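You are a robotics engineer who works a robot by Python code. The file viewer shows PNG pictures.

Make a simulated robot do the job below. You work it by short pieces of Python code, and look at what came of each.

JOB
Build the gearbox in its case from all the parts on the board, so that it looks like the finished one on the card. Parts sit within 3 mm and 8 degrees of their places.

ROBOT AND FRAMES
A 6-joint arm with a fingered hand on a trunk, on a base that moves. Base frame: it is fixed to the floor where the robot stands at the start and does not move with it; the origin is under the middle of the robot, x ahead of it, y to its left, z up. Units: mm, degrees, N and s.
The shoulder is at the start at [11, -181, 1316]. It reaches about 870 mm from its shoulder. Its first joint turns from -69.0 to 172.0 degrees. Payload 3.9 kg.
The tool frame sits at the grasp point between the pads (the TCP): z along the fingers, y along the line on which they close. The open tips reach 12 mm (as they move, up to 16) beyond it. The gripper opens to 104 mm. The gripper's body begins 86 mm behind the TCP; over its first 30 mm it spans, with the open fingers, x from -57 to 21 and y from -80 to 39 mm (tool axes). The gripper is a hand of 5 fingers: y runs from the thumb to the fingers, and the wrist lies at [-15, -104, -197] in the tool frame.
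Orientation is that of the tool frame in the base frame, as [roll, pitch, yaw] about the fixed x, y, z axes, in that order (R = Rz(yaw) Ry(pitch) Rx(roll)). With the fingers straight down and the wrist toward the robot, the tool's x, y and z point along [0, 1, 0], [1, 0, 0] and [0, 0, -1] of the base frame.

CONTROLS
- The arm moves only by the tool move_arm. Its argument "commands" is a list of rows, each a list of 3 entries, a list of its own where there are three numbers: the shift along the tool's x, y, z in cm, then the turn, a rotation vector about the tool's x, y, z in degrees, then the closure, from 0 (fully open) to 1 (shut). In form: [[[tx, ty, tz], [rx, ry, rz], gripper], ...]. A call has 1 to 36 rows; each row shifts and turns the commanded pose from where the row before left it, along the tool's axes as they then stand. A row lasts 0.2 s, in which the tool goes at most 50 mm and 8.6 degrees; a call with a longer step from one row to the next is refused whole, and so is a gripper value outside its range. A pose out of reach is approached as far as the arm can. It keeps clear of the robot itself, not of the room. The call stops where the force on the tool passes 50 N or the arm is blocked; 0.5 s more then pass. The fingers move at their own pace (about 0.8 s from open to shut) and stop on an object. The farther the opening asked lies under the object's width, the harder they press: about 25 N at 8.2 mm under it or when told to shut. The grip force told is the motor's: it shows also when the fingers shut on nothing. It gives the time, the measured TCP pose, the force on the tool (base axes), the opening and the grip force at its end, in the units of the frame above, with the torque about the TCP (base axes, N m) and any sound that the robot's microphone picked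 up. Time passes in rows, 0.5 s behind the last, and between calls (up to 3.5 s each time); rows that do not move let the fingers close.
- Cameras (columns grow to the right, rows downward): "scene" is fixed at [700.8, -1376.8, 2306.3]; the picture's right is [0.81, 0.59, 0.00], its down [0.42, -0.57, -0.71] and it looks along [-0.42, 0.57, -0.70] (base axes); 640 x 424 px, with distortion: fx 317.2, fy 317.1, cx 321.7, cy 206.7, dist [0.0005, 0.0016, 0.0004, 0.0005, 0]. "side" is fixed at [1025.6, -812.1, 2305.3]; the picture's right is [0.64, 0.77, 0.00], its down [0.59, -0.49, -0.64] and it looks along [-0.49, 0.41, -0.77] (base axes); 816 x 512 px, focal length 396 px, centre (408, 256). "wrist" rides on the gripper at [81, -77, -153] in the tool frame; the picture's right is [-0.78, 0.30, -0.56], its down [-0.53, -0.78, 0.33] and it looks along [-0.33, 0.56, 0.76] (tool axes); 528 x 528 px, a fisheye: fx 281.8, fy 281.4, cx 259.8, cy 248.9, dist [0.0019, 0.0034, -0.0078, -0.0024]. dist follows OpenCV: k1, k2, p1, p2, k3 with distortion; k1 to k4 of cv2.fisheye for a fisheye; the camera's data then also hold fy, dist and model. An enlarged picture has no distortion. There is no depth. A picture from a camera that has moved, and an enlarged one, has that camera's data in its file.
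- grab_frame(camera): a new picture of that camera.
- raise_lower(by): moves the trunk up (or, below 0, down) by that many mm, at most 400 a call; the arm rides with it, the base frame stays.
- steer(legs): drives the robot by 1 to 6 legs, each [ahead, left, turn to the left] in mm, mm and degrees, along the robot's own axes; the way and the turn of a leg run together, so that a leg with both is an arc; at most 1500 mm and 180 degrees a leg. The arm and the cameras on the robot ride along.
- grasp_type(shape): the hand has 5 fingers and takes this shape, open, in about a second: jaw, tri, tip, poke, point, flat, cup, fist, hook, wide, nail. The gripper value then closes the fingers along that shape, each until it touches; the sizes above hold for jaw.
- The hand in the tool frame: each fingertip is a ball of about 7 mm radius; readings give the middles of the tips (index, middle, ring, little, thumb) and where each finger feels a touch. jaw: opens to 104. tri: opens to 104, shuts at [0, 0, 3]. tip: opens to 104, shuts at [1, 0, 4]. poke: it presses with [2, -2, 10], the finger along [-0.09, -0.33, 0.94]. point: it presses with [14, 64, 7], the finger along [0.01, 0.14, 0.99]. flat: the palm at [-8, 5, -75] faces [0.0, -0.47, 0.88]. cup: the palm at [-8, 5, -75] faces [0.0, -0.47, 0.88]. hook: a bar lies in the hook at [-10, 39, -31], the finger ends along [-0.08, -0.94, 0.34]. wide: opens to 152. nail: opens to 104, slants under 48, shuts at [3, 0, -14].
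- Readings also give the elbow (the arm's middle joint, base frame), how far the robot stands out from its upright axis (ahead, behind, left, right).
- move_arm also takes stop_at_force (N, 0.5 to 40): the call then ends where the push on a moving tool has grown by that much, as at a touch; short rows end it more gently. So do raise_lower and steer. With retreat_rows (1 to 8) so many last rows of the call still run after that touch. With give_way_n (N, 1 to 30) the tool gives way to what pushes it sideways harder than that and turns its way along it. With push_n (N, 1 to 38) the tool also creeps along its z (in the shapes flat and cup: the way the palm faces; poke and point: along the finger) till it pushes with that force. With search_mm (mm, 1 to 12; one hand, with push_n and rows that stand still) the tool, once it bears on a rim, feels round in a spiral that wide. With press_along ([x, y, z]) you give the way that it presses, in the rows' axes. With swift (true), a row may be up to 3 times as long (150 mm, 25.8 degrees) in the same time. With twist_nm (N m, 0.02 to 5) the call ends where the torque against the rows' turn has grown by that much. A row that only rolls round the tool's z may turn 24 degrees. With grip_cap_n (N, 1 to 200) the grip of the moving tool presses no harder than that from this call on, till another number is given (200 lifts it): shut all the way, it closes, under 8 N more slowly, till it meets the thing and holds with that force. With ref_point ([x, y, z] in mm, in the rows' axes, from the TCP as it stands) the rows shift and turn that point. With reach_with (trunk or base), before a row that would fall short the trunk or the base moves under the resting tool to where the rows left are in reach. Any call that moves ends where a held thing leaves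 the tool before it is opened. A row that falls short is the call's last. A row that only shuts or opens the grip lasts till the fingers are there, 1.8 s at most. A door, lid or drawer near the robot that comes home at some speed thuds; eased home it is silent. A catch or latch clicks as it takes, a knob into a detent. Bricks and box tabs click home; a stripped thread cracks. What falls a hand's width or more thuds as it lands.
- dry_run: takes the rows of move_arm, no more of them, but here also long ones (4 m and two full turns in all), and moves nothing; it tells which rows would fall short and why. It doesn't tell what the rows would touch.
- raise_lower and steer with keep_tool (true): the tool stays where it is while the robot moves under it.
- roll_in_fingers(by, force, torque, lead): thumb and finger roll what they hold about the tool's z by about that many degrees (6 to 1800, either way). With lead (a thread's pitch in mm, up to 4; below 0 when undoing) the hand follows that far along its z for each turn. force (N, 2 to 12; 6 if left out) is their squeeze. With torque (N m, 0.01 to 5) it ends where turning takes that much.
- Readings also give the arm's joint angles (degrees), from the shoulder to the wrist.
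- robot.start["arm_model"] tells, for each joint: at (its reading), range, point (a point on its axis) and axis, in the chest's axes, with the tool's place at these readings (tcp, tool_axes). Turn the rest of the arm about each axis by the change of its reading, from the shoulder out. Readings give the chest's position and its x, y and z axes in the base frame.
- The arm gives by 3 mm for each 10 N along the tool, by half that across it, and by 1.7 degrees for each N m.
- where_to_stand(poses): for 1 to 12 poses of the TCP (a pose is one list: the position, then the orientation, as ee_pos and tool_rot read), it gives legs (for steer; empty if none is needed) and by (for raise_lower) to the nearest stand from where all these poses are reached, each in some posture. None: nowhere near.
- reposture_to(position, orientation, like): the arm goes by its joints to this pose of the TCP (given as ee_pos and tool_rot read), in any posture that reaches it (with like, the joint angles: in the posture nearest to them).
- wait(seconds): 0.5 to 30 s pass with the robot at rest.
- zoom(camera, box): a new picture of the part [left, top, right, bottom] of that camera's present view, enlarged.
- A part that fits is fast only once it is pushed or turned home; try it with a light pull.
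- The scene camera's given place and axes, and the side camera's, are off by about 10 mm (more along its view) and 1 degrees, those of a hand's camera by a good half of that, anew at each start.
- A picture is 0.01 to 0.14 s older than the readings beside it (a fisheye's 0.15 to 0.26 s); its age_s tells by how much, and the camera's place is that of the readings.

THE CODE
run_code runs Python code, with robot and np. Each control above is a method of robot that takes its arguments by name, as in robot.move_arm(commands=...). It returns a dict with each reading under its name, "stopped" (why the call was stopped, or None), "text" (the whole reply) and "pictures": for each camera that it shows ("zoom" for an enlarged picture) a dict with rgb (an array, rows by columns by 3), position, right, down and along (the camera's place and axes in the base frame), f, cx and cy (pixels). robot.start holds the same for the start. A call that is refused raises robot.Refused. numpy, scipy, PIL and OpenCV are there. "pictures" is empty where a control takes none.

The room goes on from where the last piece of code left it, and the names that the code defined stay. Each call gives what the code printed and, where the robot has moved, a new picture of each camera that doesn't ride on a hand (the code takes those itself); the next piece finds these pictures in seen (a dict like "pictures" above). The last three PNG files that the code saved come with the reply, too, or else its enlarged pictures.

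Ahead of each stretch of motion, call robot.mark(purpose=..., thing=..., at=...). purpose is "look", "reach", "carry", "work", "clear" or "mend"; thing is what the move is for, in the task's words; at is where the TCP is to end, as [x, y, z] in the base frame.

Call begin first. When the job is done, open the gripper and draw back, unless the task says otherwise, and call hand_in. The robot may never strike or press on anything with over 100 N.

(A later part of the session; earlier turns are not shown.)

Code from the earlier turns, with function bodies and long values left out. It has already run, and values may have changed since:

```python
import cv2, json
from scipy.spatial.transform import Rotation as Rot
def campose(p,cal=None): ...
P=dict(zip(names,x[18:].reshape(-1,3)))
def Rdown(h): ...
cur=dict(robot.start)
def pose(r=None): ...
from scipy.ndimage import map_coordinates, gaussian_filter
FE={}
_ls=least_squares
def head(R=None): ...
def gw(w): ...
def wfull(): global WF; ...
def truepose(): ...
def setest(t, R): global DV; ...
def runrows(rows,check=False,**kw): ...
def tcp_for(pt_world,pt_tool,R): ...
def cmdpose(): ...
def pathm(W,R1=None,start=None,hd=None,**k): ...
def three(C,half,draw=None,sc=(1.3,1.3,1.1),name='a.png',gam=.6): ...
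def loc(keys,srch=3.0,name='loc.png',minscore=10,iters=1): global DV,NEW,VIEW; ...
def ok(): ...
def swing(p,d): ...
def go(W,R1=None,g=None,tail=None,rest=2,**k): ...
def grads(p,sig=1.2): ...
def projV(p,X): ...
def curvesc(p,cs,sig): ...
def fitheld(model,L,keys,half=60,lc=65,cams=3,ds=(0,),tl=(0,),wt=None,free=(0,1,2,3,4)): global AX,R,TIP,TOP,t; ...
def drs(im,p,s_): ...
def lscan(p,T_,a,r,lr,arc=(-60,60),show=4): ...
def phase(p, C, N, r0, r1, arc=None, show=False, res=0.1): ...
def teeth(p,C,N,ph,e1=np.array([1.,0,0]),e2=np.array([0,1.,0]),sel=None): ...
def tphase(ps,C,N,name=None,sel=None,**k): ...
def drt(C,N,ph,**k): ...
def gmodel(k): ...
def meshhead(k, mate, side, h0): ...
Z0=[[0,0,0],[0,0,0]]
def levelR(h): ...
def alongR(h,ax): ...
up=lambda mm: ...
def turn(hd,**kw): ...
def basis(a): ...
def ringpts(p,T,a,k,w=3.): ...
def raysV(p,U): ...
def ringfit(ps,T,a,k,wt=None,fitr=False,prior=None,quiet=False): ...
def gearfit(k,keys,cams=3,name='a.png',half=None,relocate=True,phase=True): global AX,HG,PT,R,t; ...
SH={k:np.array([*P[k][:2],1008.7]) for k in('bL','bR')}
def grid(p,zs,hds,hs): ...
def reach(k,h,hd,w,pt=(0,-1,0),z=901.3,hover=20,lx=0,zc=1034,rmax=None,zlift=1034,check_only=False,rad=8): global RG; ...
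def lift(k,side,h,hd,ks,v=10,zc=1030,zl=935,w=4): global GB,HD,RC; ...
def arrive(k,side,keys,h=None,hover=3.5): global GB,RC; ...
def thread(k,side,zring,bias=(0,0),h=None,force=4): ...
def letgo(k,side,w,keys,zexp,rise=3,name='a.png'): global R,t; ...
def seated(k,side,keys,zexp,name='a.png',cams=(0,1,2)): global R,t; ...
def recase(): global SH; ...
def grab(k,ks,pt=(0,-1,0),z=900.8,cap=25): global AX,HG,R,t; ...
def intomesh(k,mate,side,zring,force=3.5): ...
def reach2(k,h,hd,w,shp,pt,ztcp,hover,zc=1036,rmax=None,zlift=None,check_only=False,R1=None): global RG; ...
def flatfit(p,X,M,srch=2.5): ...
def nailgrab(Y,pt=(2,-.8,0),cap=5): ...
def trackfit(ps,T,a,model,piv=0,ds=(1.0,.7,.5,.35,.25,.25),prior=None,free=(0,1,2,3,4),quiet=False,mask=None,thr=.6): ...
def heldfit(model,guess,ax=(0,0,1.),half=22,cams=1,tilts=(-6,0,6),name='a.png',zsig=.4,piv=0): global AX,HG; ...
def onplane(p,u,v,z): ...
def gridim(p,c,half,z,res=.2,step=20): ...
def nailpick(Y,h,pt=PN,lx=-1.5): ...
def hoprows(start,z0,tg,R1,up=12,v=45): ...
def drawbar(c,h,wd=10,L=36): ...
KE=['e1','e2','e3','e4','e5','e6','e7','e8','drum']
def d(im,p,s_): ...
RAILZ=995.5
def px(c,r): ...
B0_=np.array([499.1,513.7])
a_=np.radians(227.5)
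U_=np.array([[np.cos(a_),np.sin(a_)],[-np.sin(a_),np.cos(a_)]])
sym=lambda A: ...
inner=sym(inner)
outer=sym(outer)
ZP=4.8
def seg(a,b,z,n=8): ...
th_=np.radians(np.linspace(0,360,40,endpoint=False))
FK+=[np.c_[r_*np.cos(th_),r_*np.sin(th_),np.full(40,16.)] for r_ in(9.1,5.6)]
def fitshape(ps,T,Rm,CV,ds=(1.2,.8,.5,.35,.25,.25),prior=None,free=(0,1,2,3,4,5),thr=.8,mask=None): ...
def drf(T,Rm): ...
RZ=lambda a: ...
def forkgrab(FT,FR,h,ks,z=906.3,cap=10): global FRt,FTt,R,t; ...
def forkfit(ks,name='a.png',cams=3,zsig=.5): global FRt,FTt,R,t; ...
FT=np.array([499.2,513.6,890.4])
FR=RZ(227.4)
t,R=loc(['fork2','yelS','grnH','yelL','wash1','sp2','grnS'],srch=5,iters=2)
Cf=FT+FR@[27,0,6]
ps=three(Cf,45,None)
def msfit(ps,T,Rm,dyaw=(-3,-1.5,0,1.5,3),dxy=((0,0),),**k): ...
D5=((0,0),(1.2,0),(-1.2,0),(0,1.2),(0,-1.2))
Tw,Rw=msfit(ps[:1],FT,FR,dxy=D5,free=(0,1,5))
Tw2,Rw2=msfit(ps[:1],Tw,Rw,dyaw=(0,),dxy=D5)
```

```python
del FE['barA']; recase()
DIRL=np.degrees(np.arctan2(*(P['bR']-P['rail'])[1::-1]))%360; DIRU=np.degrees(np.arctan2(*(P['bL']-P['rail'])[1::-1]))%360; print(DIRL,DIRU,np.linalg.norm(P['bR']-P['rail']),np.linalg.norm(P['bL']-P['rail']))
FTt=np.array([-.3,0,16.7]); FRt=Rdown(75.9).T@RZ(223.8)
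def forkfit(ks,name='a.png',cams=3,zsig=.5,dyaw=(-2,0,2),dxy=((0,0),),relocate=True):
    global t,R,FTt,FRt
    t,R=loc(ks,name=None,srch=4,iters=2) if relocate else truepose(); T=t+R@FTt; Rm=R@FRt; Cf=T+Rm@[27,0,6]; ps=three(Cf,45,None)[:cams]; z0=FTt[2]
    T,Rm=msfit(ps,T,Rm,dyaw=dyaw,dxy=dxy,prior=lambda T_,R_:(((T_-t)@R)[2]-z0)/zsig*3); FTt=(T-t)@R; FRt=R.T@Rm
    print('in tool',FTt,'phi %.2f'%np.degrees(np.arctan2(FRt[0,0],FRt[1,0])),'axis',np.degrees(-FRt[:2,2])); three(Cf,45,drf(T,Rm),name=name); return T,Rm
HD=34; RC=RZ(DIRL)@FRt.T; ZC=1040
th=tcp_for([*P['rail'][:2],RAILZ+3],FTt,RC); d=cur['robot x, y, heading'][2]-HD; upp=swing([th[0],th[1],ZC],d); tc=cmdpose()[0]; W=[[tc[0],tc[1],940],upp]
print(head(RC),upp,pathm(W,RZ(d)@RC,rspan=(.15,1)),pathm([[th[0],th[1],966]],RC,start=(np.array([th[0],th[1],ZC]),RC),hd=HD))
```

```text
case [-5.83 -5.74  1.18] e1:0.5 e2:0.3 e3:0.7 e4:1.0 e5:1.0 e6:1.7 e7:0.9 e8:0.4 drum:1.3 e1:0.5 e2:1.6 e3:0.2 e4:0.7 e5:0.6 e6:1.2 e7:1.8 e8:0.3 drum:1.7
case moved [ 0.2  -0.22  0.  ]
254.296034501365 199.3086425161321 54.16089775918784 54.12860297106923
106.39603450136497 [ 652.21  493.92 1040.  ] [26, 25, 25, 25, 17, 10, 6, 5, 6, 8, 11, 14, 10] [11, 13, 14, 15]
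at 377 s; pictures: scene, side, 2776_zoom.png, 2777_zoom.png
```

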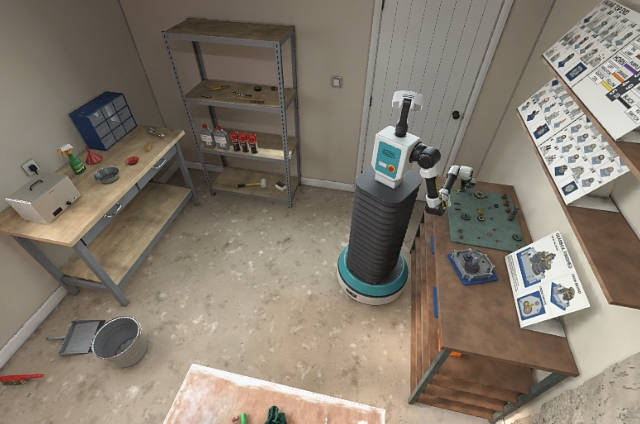

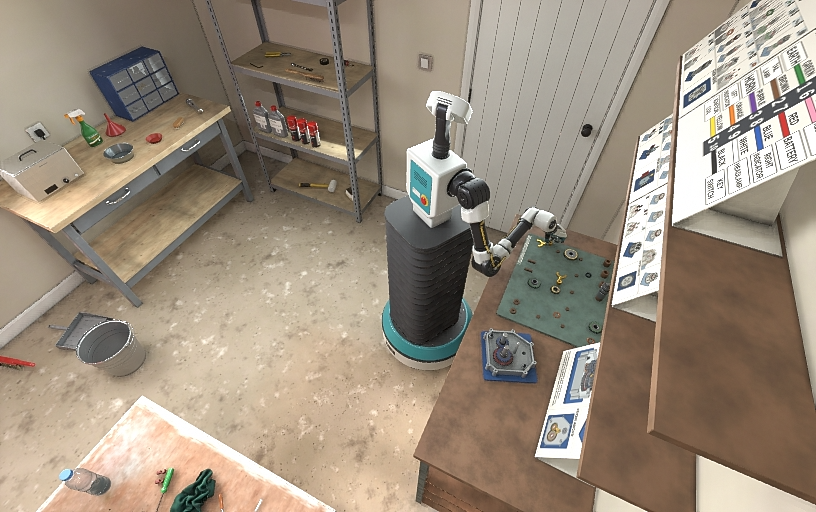

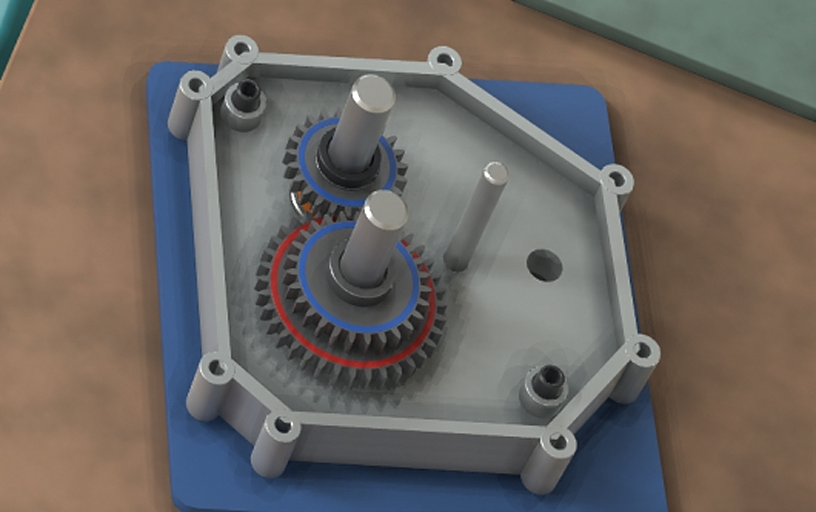

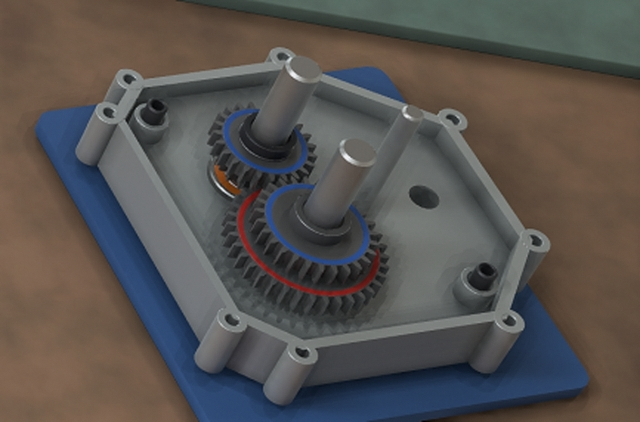

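```python
robot.mark(purpose='carry',thing='fork',at=np.round([*P['rail'][:2],967],1).tolist())
tc=cmdpose()[0]; go([tc+[0,0,24]],v=7,v0=2.5,v1=6,far=True,rest=2); ok(); print(cur['fingertips'])
setest(pose()[0]+[1.5,0,-.5],truepose()[1])
T,Rm=forkfit(None,cams=1,relocate=False,dxy=D5,name='b.png')
ax=np.degrees(FRt[:2,2])
if np.abs(ax).max()<5 and abs(FTt[2]-16.7)<1.5:
    RC=RZ(DIRL)@FRt.T; th=tcp_for([*P['rail'][:2],RAILZ+3],FTt,RC); upp=swing([th[0],th[1],ZC],d); tc=cmdpose()[0]; W=[[tc[0],tc[1],945],upp]
    print(head(RC),pathm(W,RZ(d)@RC,rspan=(.1,1)))
    go(W,RZ(d)@RC,rspan=(.1,1),v=18,v0=6,v1=5,w=6.5,rad=15,far=True,rest=2); ok()
    T,Rm=forkfit(['yelL','fork2','yelS','grnH','sp2','grnS','wash1'],cams=3)
```

```text
t 377.9 pos [498.3, 513.4, 931.9] F [-0.2, -0.5, -0.2] T [0.03, -0.03, 0.02] w 12.3 gf 7.4 stop  ['mean force: [0.21, -0.32, -0.55]', 'touch: [[4.6, 8.8, 4.1], [-7.4, 10.2, 3.9], -, -, [-0.2, -7.9, 3.4]]']
  rows 6 free est [497.86 513.81 932.04] q [1, 22, 0, 118, 12, -81, 19]
[[9.5, 11.4, 3.9], [-9.4, 15.0, 4.1], [-24.9, -6.3, -64.8], [-37.1, -6.4, -70.2], [1.5, -13.2, 2.7]]
  fork 16.3 [499.01 514.45 916.48] dir 224.29 nose up -0.83 roll -6.97
  fork 16.2 [499.11 514.4  916.69] dir 224.09 nose up -1.48 roll -7.03
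in tool [ 1.06  0.87 14.91] phi 148.21 axis [5.66 4.53]
at 378 s; pictures: scene, side, a.png, b.png
```

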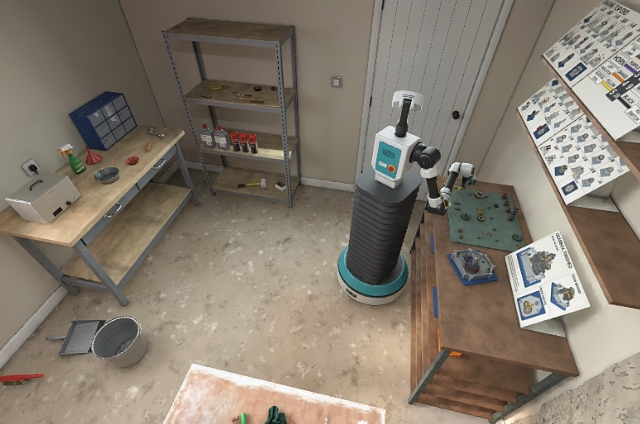

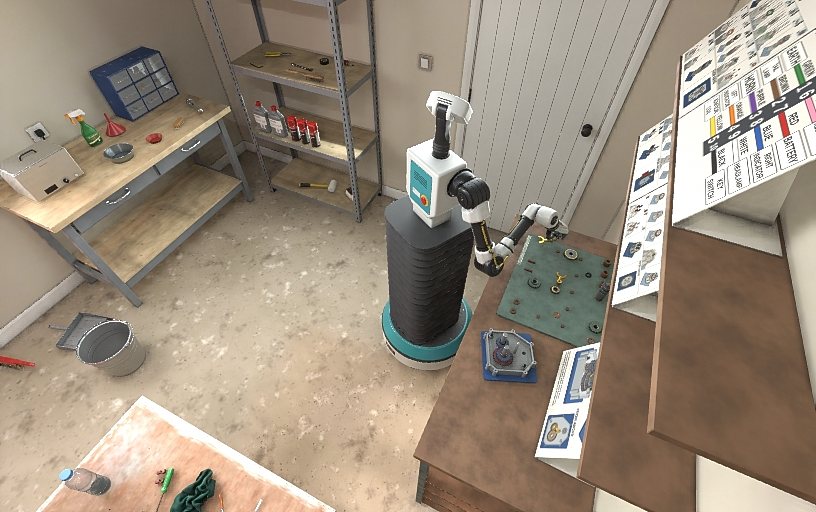

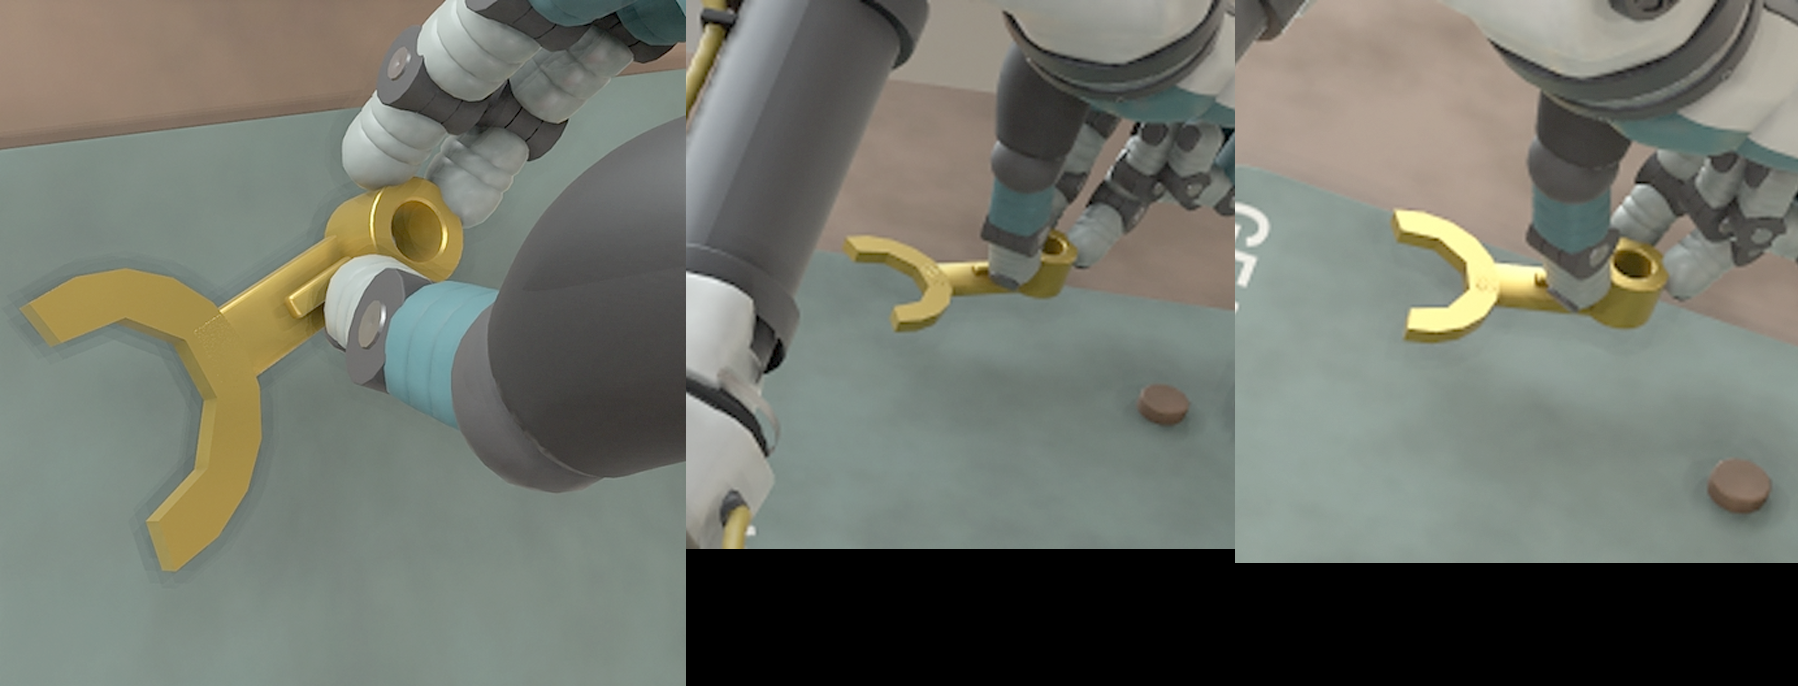

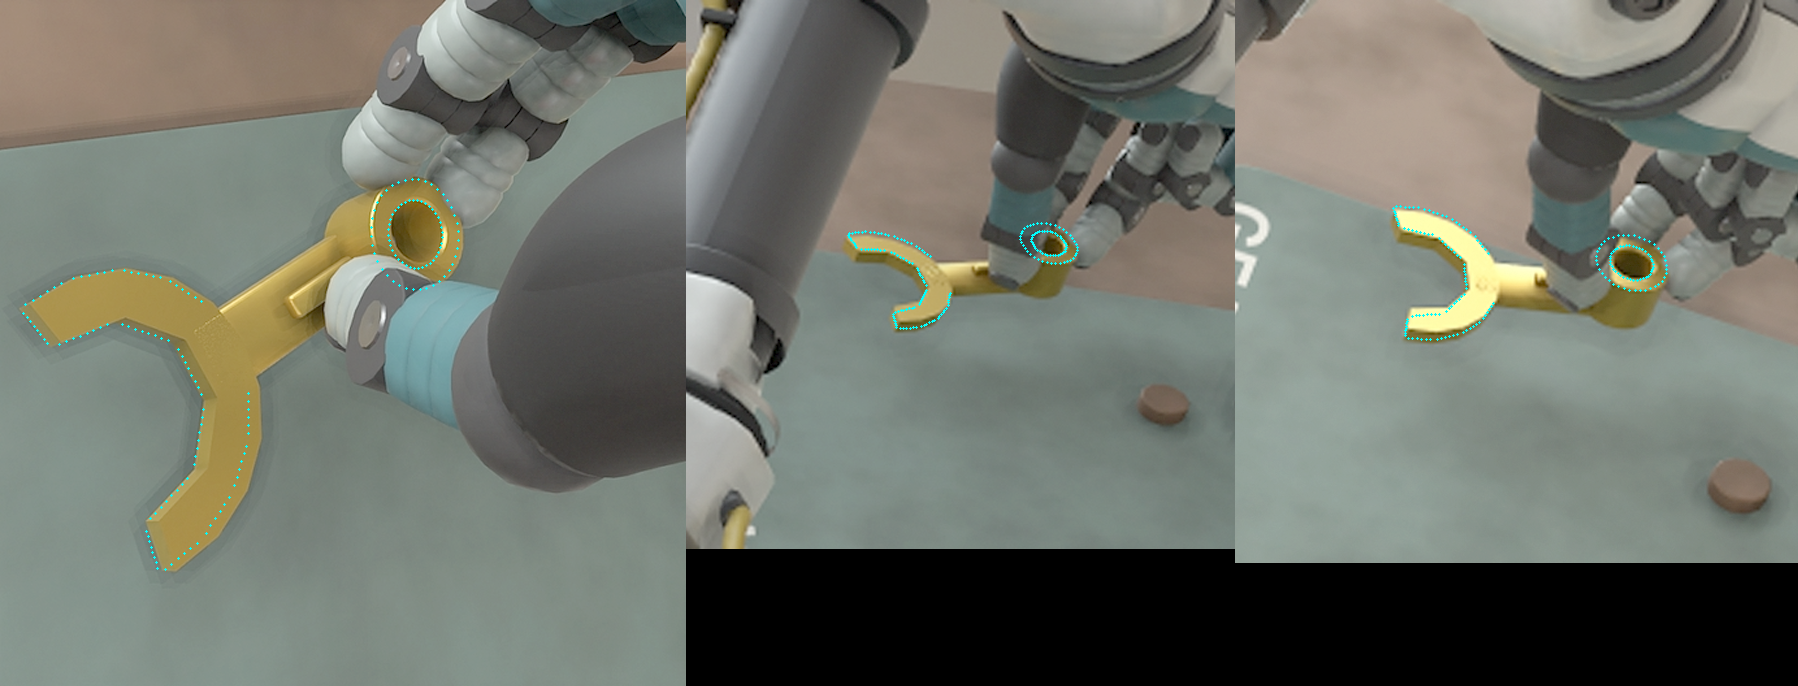

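```python
FK0=list(FK)
poly=np.array([outer[4],outer[3],outer[2],outer[1],outer[0],*inner,outer[9],outer[8],outer[7],outer[6],outer[5]])
def FKfor(p,T,Rm):
    o=(campose(p)[0]-T)@Rm; out=list(FK0); area=np.sum(poly[:,0]*np.roll(poly[:,1],-1)-poly[:,1]*np.roll(poly[:,0],-1))
    for a,b in zip(poly[:-1],poly[1:]):
        e=(b-a)/np.linalg.norm(b-a); n=np.sign(area)*np.array([e[1],-e[0]]); v=o[:2]-(a+b)/2
        if n@v/o[2]>.1: out.append(seg(a,b,0))
    a0=np.arctan2(o[1],o[0]); 
    if np.hypot(*o[:2])/o[2]>.2:
        for s_ in(1,-1): out.append(np.array([[9.5*np.cos(a0+s_*np.pi/2),9.5*np.sin(a0+s_*np.pi/2),z] for z in np.linspace(1,15,8)]))
    return out
def fitshape(ps,T,Rm,CV=None,ds=(1.2,.8,.5,.35,.25,.25),prior=None,free=(0,1,2,3,4,5),thr=.8):
    T=np.array(T,float); free=list(free); CVs=[FKfor(p,T,Rm) for p in ps]
    for p in ps:
        if '_gold' not in p: rgb=p['rgb'].astype(float); p['_gold']=cv2.dilate((((rgb[...,0]-rgb[...,2])>35)&((rgb[...,1]-rgb[...,2])>30)).astype(np.uint8),np.ones((9,9),np.uint8))
    for d in ds:
        obs=[]
        for p,CV in zip(ps,CVs):
            sc=p['f']/np.linalg.norm(T-p['position']); G=grads(p,1.0); cs=[projV(p,T+c@Rm.T) for c in CV]; U=np.concatenate(cs); Tn=np.concatenate([np.gradient(c,axis=0) for c in cs]); Tn/=np.linalg.norm(Tn,axis=1)[:,None]; N=np.c_[-Tn[:,1],Tn[:,0]]
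            w=max(d*sc,1.5); s=np.linspace(-w,w,21); Q=U[:,None,:]+s[None,:,None]*N[:,None,:]
            m=np.sqrt(sum((map_coordinates(gx,[Q[...,1],Q[...,0]],order=1)*N[:,:1]+map_coordinates(gy,[Q[...,1],Q[...,0]],order=1)*N[:,1:])**2 for gx,gy in G))
            j=np.argmax(m*np.exp(-.5*(s/w)**2),1); mm=m[np.arange(len(j)),j]; g=(mm>thr)&(j>0)&(j<20); U1=U+s[j][:,None]*N
            ui=np.clip(U1.round().astype(int),0,[p['rgb'].shape[1]-1,p['rgb'].shape[0]-1]); g&=p['_gold'][ui[:,1],ui[:,0]]>0
            obs.append((p,U1,N,g*np.minimum(mm/2.5,1)/sc/(.12 if p['cam']=='wrist' else .35),np.concatenate(CV)))
        def po(y):
            x=np.zeros(6); x[free]=y; return T+x[:3],Rot.from_rotvec(np.radians(x[3:])).as_matrix()@Rm
        def res(y):
            T_,R_=po(y); r=[((projV(p,T_+M@R_.T)-U)*N).sum(1)*w for p,U,N,w,M in obs]
            return np.concatenate(r+([np.atleast_1d(prior(T_,R_))] if prior else []))
        s_=_ls(res,np.zeros(len(free)),loss='soft_l1'); T,Rm=po(s_.x)
    return T,Rm,sum(curvesc(p,[projV(p,T+c@Rm.T) for c in CV],1.2) for p,CV in zip(ps,CVs))
def msfit(ps,T,Rm,dyaw=(-2,0,2),dxy=((0,0),),dp=(0,),**k):
    out=[]
    for a in dyaw:
        for d in dxy:
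            for q in dp:
                T_,R_,sc=fitshape(ps,T+[d[0],d[1],0],RZ(a)@Rm@Rot.from_euler('y',q,degrees=True).as_matrix(),**k); out.append((sc,T_,R_))
    out.sort(key=lambda o:-o[0])
    for sc,T_,R_ in out[:3]: print('  fork %.1f'%sc,T_,'dir %.2f'%(np.degrees(np.arctan2(R_[1,0],R_[0,0]))%360),'nose up %.2f roll %.2f'%(np.degrees(R_[2,0]),np.degrees(R_[2,1])))
    return out[0][1:]
def drf(T,Rm):
    def d(im,p,s_):
        for q in (projV(p,T+np.concatenate(FKfor(p,T,Rm))@Rm.T)+.5)*s_-.5: cv2.circle(im,(int(round(q[0])),int(round(q[1]))),1,(0,255,255),-1)
    return d
def forkfit(ks,name='a.png',cams=3,zsig=.5,dyaw=(-2,0,2),dxy=((0,0),),dp=(0,),relocate=True):
    global t,R,FTt,FRt
    if relocate: t,R=loc(ks,name=None,srch=4,iters=2)
    else: wfull(); t,R=truepose()
    T=t+R@FTt; Rm=R@FRt; Cf=T+Rm@[27,0,6]; ps=three(Cf,45,None,name=name)[:cams]; z0=FTt[2]
    T,Rm=msfit(ps,T,Rm,dyaw=dyaw,dxy=dxy,dp=dp,prior=lambda T_,R_:(((T_-t)@R)[2]-z0)/zsig*3); FTt=(T-t)@R; FRt=R.T@Rm
    print('in tool',FTt,'phi %.2f'%np.degrees(np.arctan2(FRt[0,0],FRt[1,0])),'axis',np.degrees(-FRt[:2,2])); three(Cf,45,drf(T,Rm),name=name); return T,Rm
FTt=np.array([-.3,0,16.7]); FRt=Rdown(75.9).T@RZ(223.8)
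T,Rm=forkfit(None,cams=1,relocate=False,dxy=D5,dp=(0,3))
ps=three(T+Rm@[27,0,6],45,None,name='b.png'); msfit(ps[1:],T,Rm,dxy=D5,dyaw=(0,)); print(t)
```

```text
fork 19.1 [502.52 514.64 914.79] dir 224.18 nose up -3.71 roll -0.18
  fork 18.7 [502.3  514.56 915.24] dir 224.14 nose up -3.79 roll 1.65
  fork 18.5 [499.62 512.42 917.23] dir 222.87 nose up 1.15 roll -0.53
in tool [-2.3   1.91 16.61] phi 148.09 axis [-1.64  3.41]
  fork 39.6 [500.41 515.26 913.61] dir 223.32 nose up -3.72 roll 1.65
  fork 32.1 [501.62 517.2  912.48] dir 223.83 nose up -2.73 roll 3.05
  fork 32.1 [500.11 516.48 913.04] dir 228.80 nose up -1.29 roll -0.30
[499.8 513.4 931.4]
at 378 s; pictures: a.png, b.png
```

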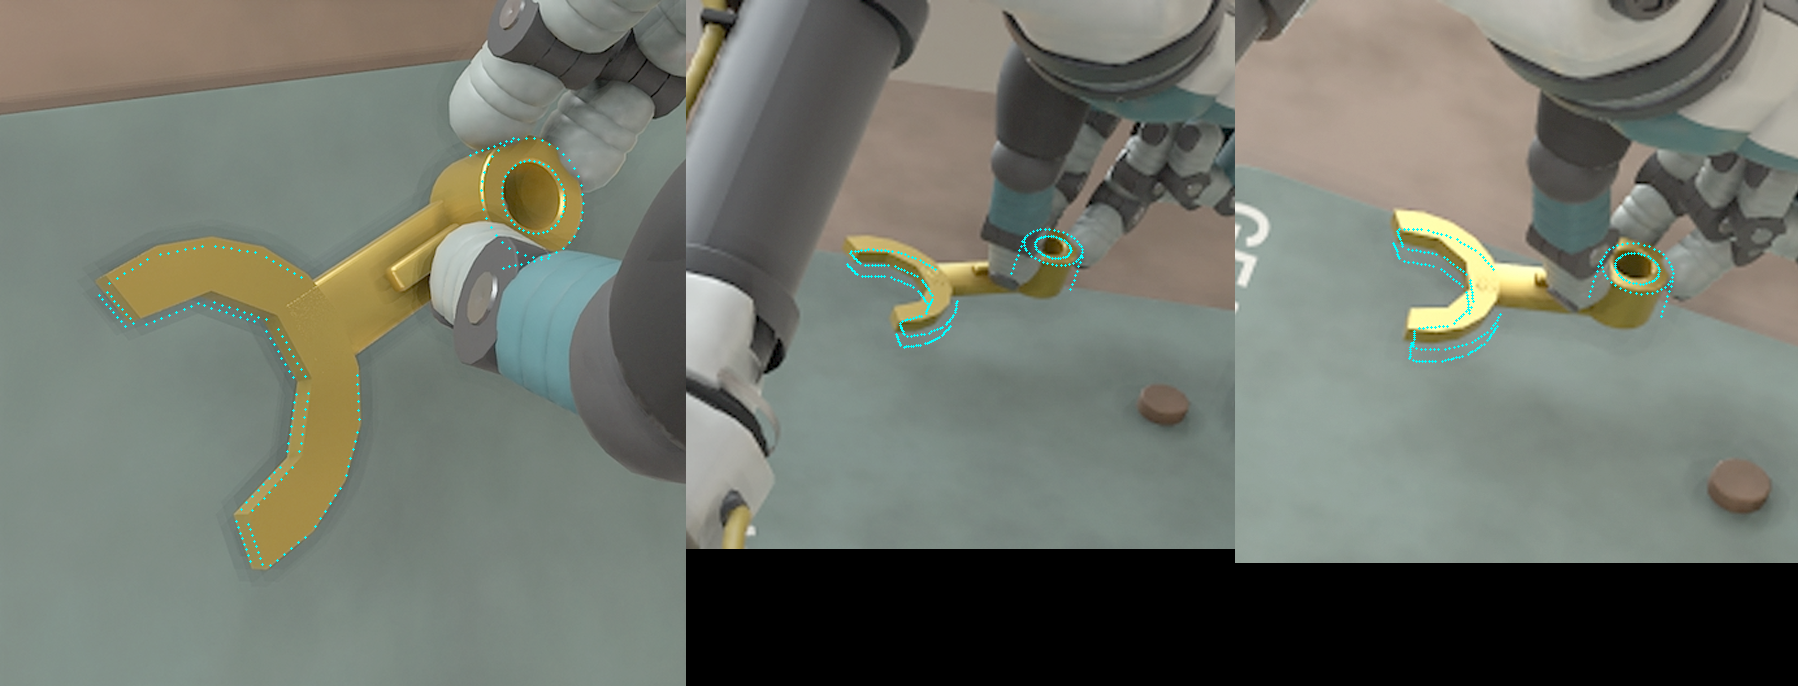

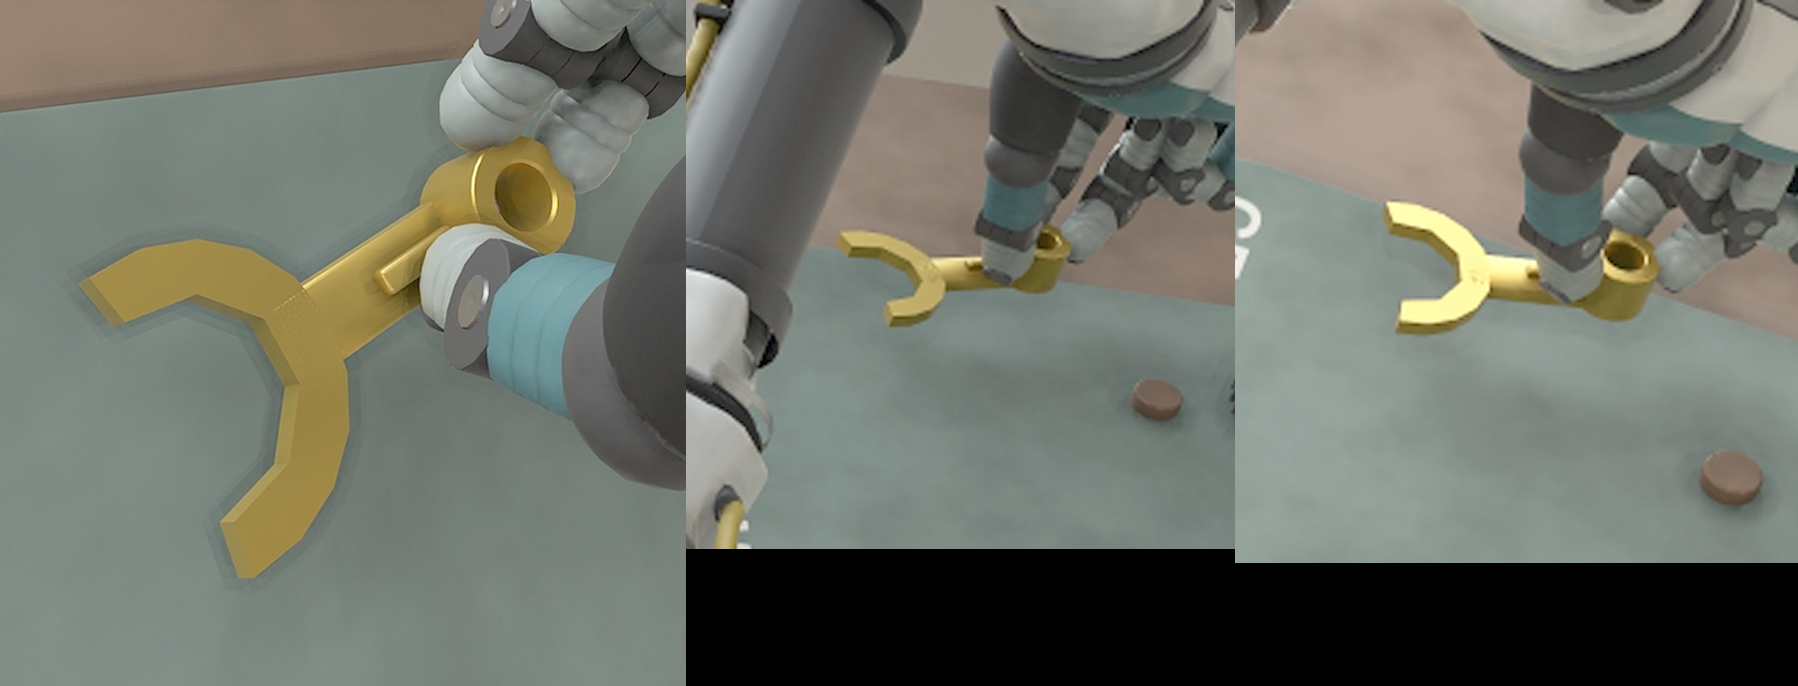

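```python
from scipy.ndimage import distance_transform_edt as edt
def sil(p,T,Rm):
    o=(campose(p)[0]-T)@Rm; out=[]; area=np.sum(poly[:,0]*np.roll(poly[:,1],-1)-poly[:,1]*np.roll(poly[:,0],-1))
    for a,b in zip(poly[:-1],poly[1:]):
        e=(b-a)/np.linalg.norm(b-a); n=np.sign(area)*np.array([e[1],-e[0]]); v=o[:2]-(a+b)/2
        out.append(seg(a,b,0 if n@v>0 else ZP,6))
    return np.concatenate(out)
def coarse(ps,T,Rm,prior=None):
    S=[]
    for p in ps:
        rgb=cv2.GaussianBlur(p['rgb'].astype(np.float32),(0,0),1.); m=(rgb[...,1]-rgb[...,2]>30)&(rgb[...,0]>=rgb[...,1]*.97); S.append(gaussian_filter(edt(~m)-edt(m),1.))
    for it in range(2):
        Ms=[sil(p,T,Rm) for p in ps]
        def po(x): return T+x[:3],Rot.from_rotvec(np.radians(x[3:])).as_matrix()@Rm
        def res(x):
            T_,R_=po(x); r=[x/[3,3,3,4,4,4]]
            for p,M,D in zip(ps,Ms,S):
                U=projV(p,T_+M@R_.T); r.append(map_coordinates(D,[U[:,1],U[:,0]],order=1,mode='nearest')*np.linalg.norm(T-p['position'])/p['f']/(.3 if p['cam']=='wrist' else .6))
            return np.concatenate(r+([np.atleast_1d(prior(T_,R_))] if prior else []))
        T,Rm=po(_ls(res,np.zeros(6),loss='soft_l1',diff_step=None).x)
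    return T,Rm
def forkfit(ks,name='a.png',cams=3,zsig=.5,relocate=True):
    global t,R,FTt,FRt
    if relocate: t,R=loc(ks,name=None,srch=4,iters=2)
    else: wfull(); t,R=truepose()
    T=t+R@FTt; Rm=R@FRt; Cf=T+Rm@[27,0,6]; ps=three(Cf,45,None,name=name)[:cams]; z0=FTt[2]; top0=FTt+FRt@[0,0,13]
    T,Rm=coarse(ps,T,Rm,prior=lambda T_,R_:((T_+R_@[0,0,13]-t)@R-top0)/[.3,.3,.15])
    T,Rm=msfit(ps,T,Rm,dyaw=(0,),dxy=D5,ds=(.7,.5,.35,.25,.25),prior=lambda T_,R_:(((T_-t)@R)[2]-z0)/zsig*3); FTt=(T-t)@R; FRt=R.T@Rm
    print('in tool',FTt,'phi %.2f'%np.degrees(np.arctan2(FRt[0,0],FRt[1,0])),'axis',np.degrees(-FRt[:2,2])); three(Cf,45,drf(T,Rm),name=name); return T,Rm
FTt=np.array([-.3,0,16.7]); FRt=Rdown(75.9).T@RZ(223.8)
T,Rm=forkfit(None,cams=1,relocate=False,zsig=1.5)
ps=three(T+Rm@[27,0,6],45,None,name='b.png'); T2,R2=coarse(ps[1:],T,Rm); T2,R2=msfit(ps[1:],T2,R2,dxy=D5,dyaw=(0,)); three(T+Rm@[27,0,6],45,drf(T2,R2),name='b.png')
```

```text
fork 27.1 [501.88 514.01 914.82] dir 222.92 nose up 0.59 roll 0.61
  fork 24.1 [502.38 514.21 913.86] dir 223.17 nose up 0.05 roll -0.37
  fork 19.2 [501.62 512.52 915.23] dir 222.13 nose up 4.16 roll 3.87
in tool [-1.83  1.14 16.59] phi 146.85 axis [-0.02 -0.66]
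  fork 65.5 [499.59 514.74 914.04] dir 223.40 nose up 1.57 roll -0.05
  fork 64.7 [499.92 514.63 914.42] dir 223.04 nose up 1.05 roll 0.10
  fork 64.6 [499.76 514.72 914.45] dir 223.23 nose up 1.05 roll 0.01
at 378 s; pictures: a.png, b.png
```

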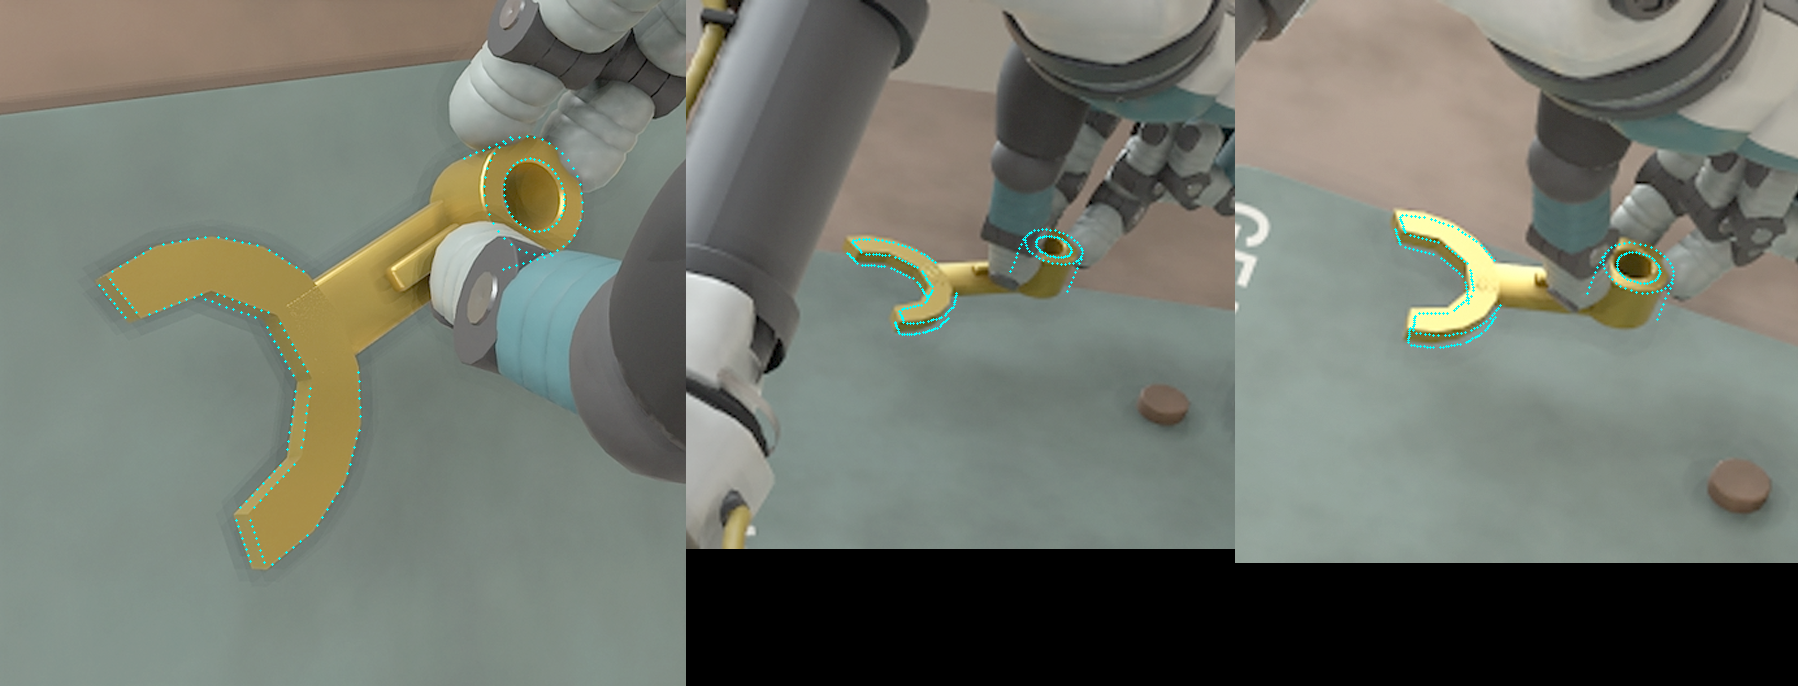

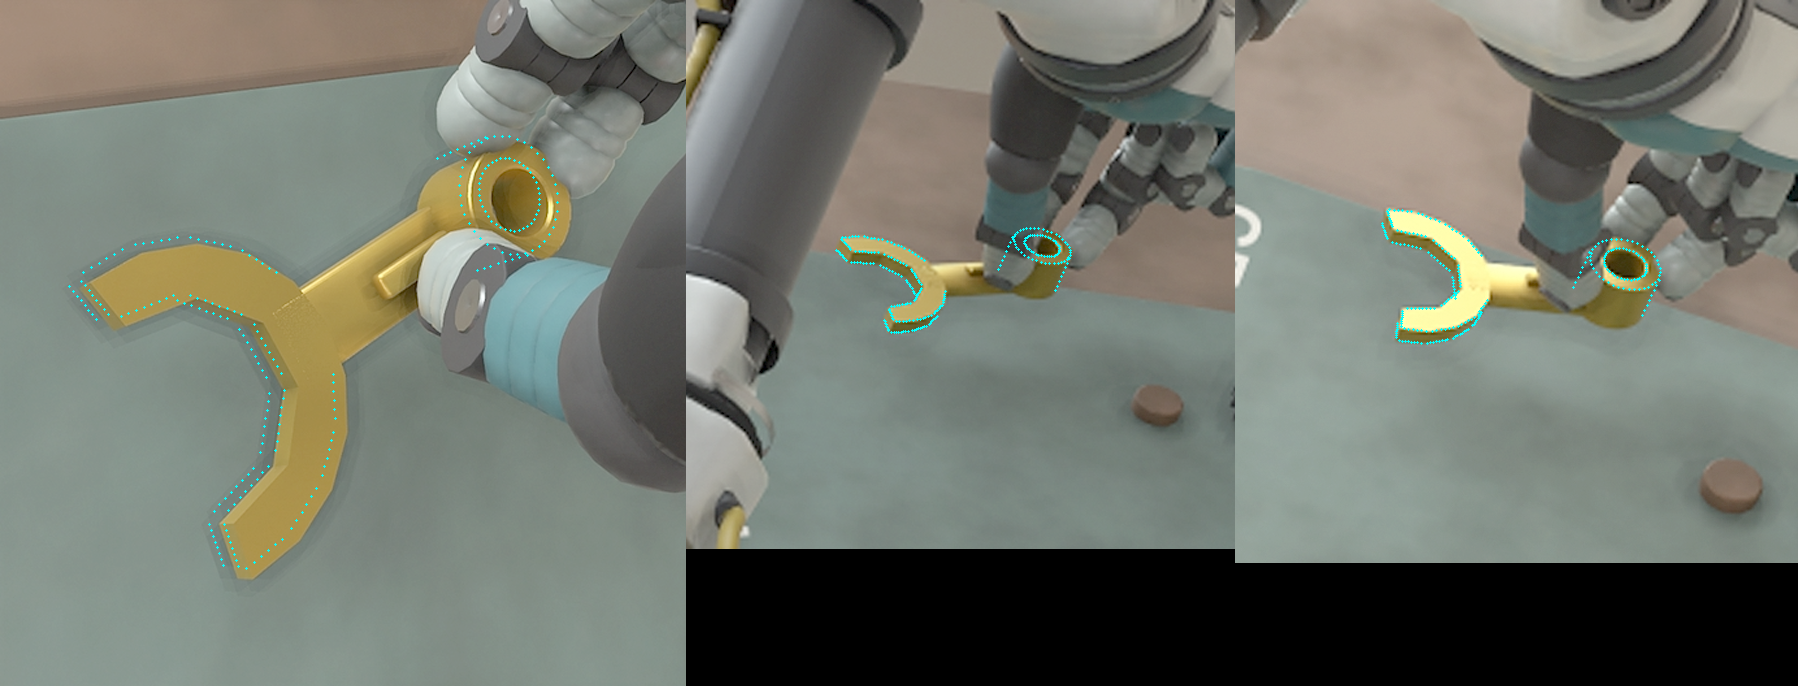

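```python
setest(np.array([498.0,513.8,931.4]),truepose()[1]); HD=34.5; d=cur['robot x, y, heading'][2]-HD; ZC=1036
RC=RZ(DIRL)@FRt.T; th=tcp_for([*P['rail'][:2],RAILZ+3],FTt,RC); upp=swing([th[0],th[1],ZC],d); tc=cmdpose()[0]; W=[[tc[0],tc[1],942],upp]
print(head(RC),pathm(W,RZ(d)@RC,rspan=(.1,1)),pathm([[th[0],th[1],966]],RC,start=(np.array([th[0],th[1],ZC]),RC),hd=HD))
go(W,RZ(d)@RC,rspan=(.1,1),v=20,v0=6,v1=5,w=7,rad=10,far=True,rest=1); ok(); f0=FTt.copy()
T,Rm=forkfit(None,cams=1,relocate=False,zsig=1.5,name='b.png'); print('slip',FTt-f0)
if np.abs(np.degrees(FRt[:2,2])).max()<4 and np.linalg.norm(FTt-f0)<2:
    turn(HD); RC=RZ(DIRL)@FRt.T
    go([tcp_for([*P['rail'][:2],1012.5],FTt,RC)],RC,v=5,v0=3,v1=3,far=True,rest=3); ok()
    T,Rm=forkfit(KE,zsig=1.); print('boss foot',T-[*P['rail'][:2],RAILZ],'U',T+Rm@[54.2,0,0]-SH['bR'])
```

```text
107.44390631509478 [25, 25, 25, 17, 9, 4, 2, 3, 6, 9, 12, 11] [12, 13, 14, 15]
t 381.9 pos [656.1, 487.9, 1034.7] F [0.2, -0.5, -0.4] T [0.03, 0.01, -0.01] w 12.4 gf 10.1 stop  ['touch: [[4.5, 7.0, 3.5], [-8.6, 10.5, 4.2], -, -, [-0.8, -7.9, 2.3]]']
  rows 15 free est [ 656.31  487.48 1036.  ] q [29, 58, 0, 78, 91, -104, -72]
  fork 26.7 [ 656.21  490.74 1019.43] dir 304.90 nose up -0.89 roll 0.75
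  fork 26.0 [ 656.04  490.61 1018.47] dir 305.10 nose up 0.15 roll 0.54
  fork 16.5 [ 657.29  492.28 1017.78] dir 303.69 nose up 1.79 roll 6.74
in tool [-3.01  1.1  16.58] phi 146.46 axis [-1.14 -0.33]
slip [-1.18 -0.04 -0.01]
t 384.4 pos [762.2, -58.1, 1035.9] F [-0.1, -0.2, -0.9] T [0.01, -0.01, -0.01] w 12.2 gf 9.8 stop  ['touch: [[5.0, 6.1, 2.8], [-6.6, 9.8, 4.4], -, -, [-2.4, -8.0, 3.0]]']
  base [138.4, 102.9, 34.6]
t 385.6 pos [763.5, -61.9, 1028.6] F [-0.2, 0.7, -0.4] T [0.02, 0.02, -0.02] w 12.1 gf 9.7 stop  ['mean force: [-0.05, -0.27, -0.73]', 'touch: [[5.0, 6.8, 3.1], [-7.5, 10.6, 4.1], -, -, [-1.6, -7.8, 3.3]]']
  rows 5 free est [ 763.09  -61.79 1029.13] q [31, 56, 0, 75, 89, -106, -73]
loc [ 763.94  -61.61 1028.73] off [0.44 0.29 0.13] tilt [-1.4   0.24] head 107.66 e1:0.15 e2:0.05 e4:0.08 e5:0.07 e6:0.06 e7:0.04 e8:0.12
  fork 67.4 [ 765.64  -59.91 1011.96] dir 258.43 nose up 0.16 roll -0.98
  fork 67.2 [ 765.88  -59.94 1011.87] dir 258.25 nose up 0.20 roll -1.11
  fork 67.2 [ 765.7   -59.81 1011.81] dir 258.43 nose up 0.21 roll -1.23
in tool [-2.5   0.91 16.74] phi 150.76 axis [-0.33 -0.31]
boss foot [ 0.37 -0.09 16.46] U [ 4.15 -1.05  3.41]
at 386 s; pictures: scene, side, b.png, a.png
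```

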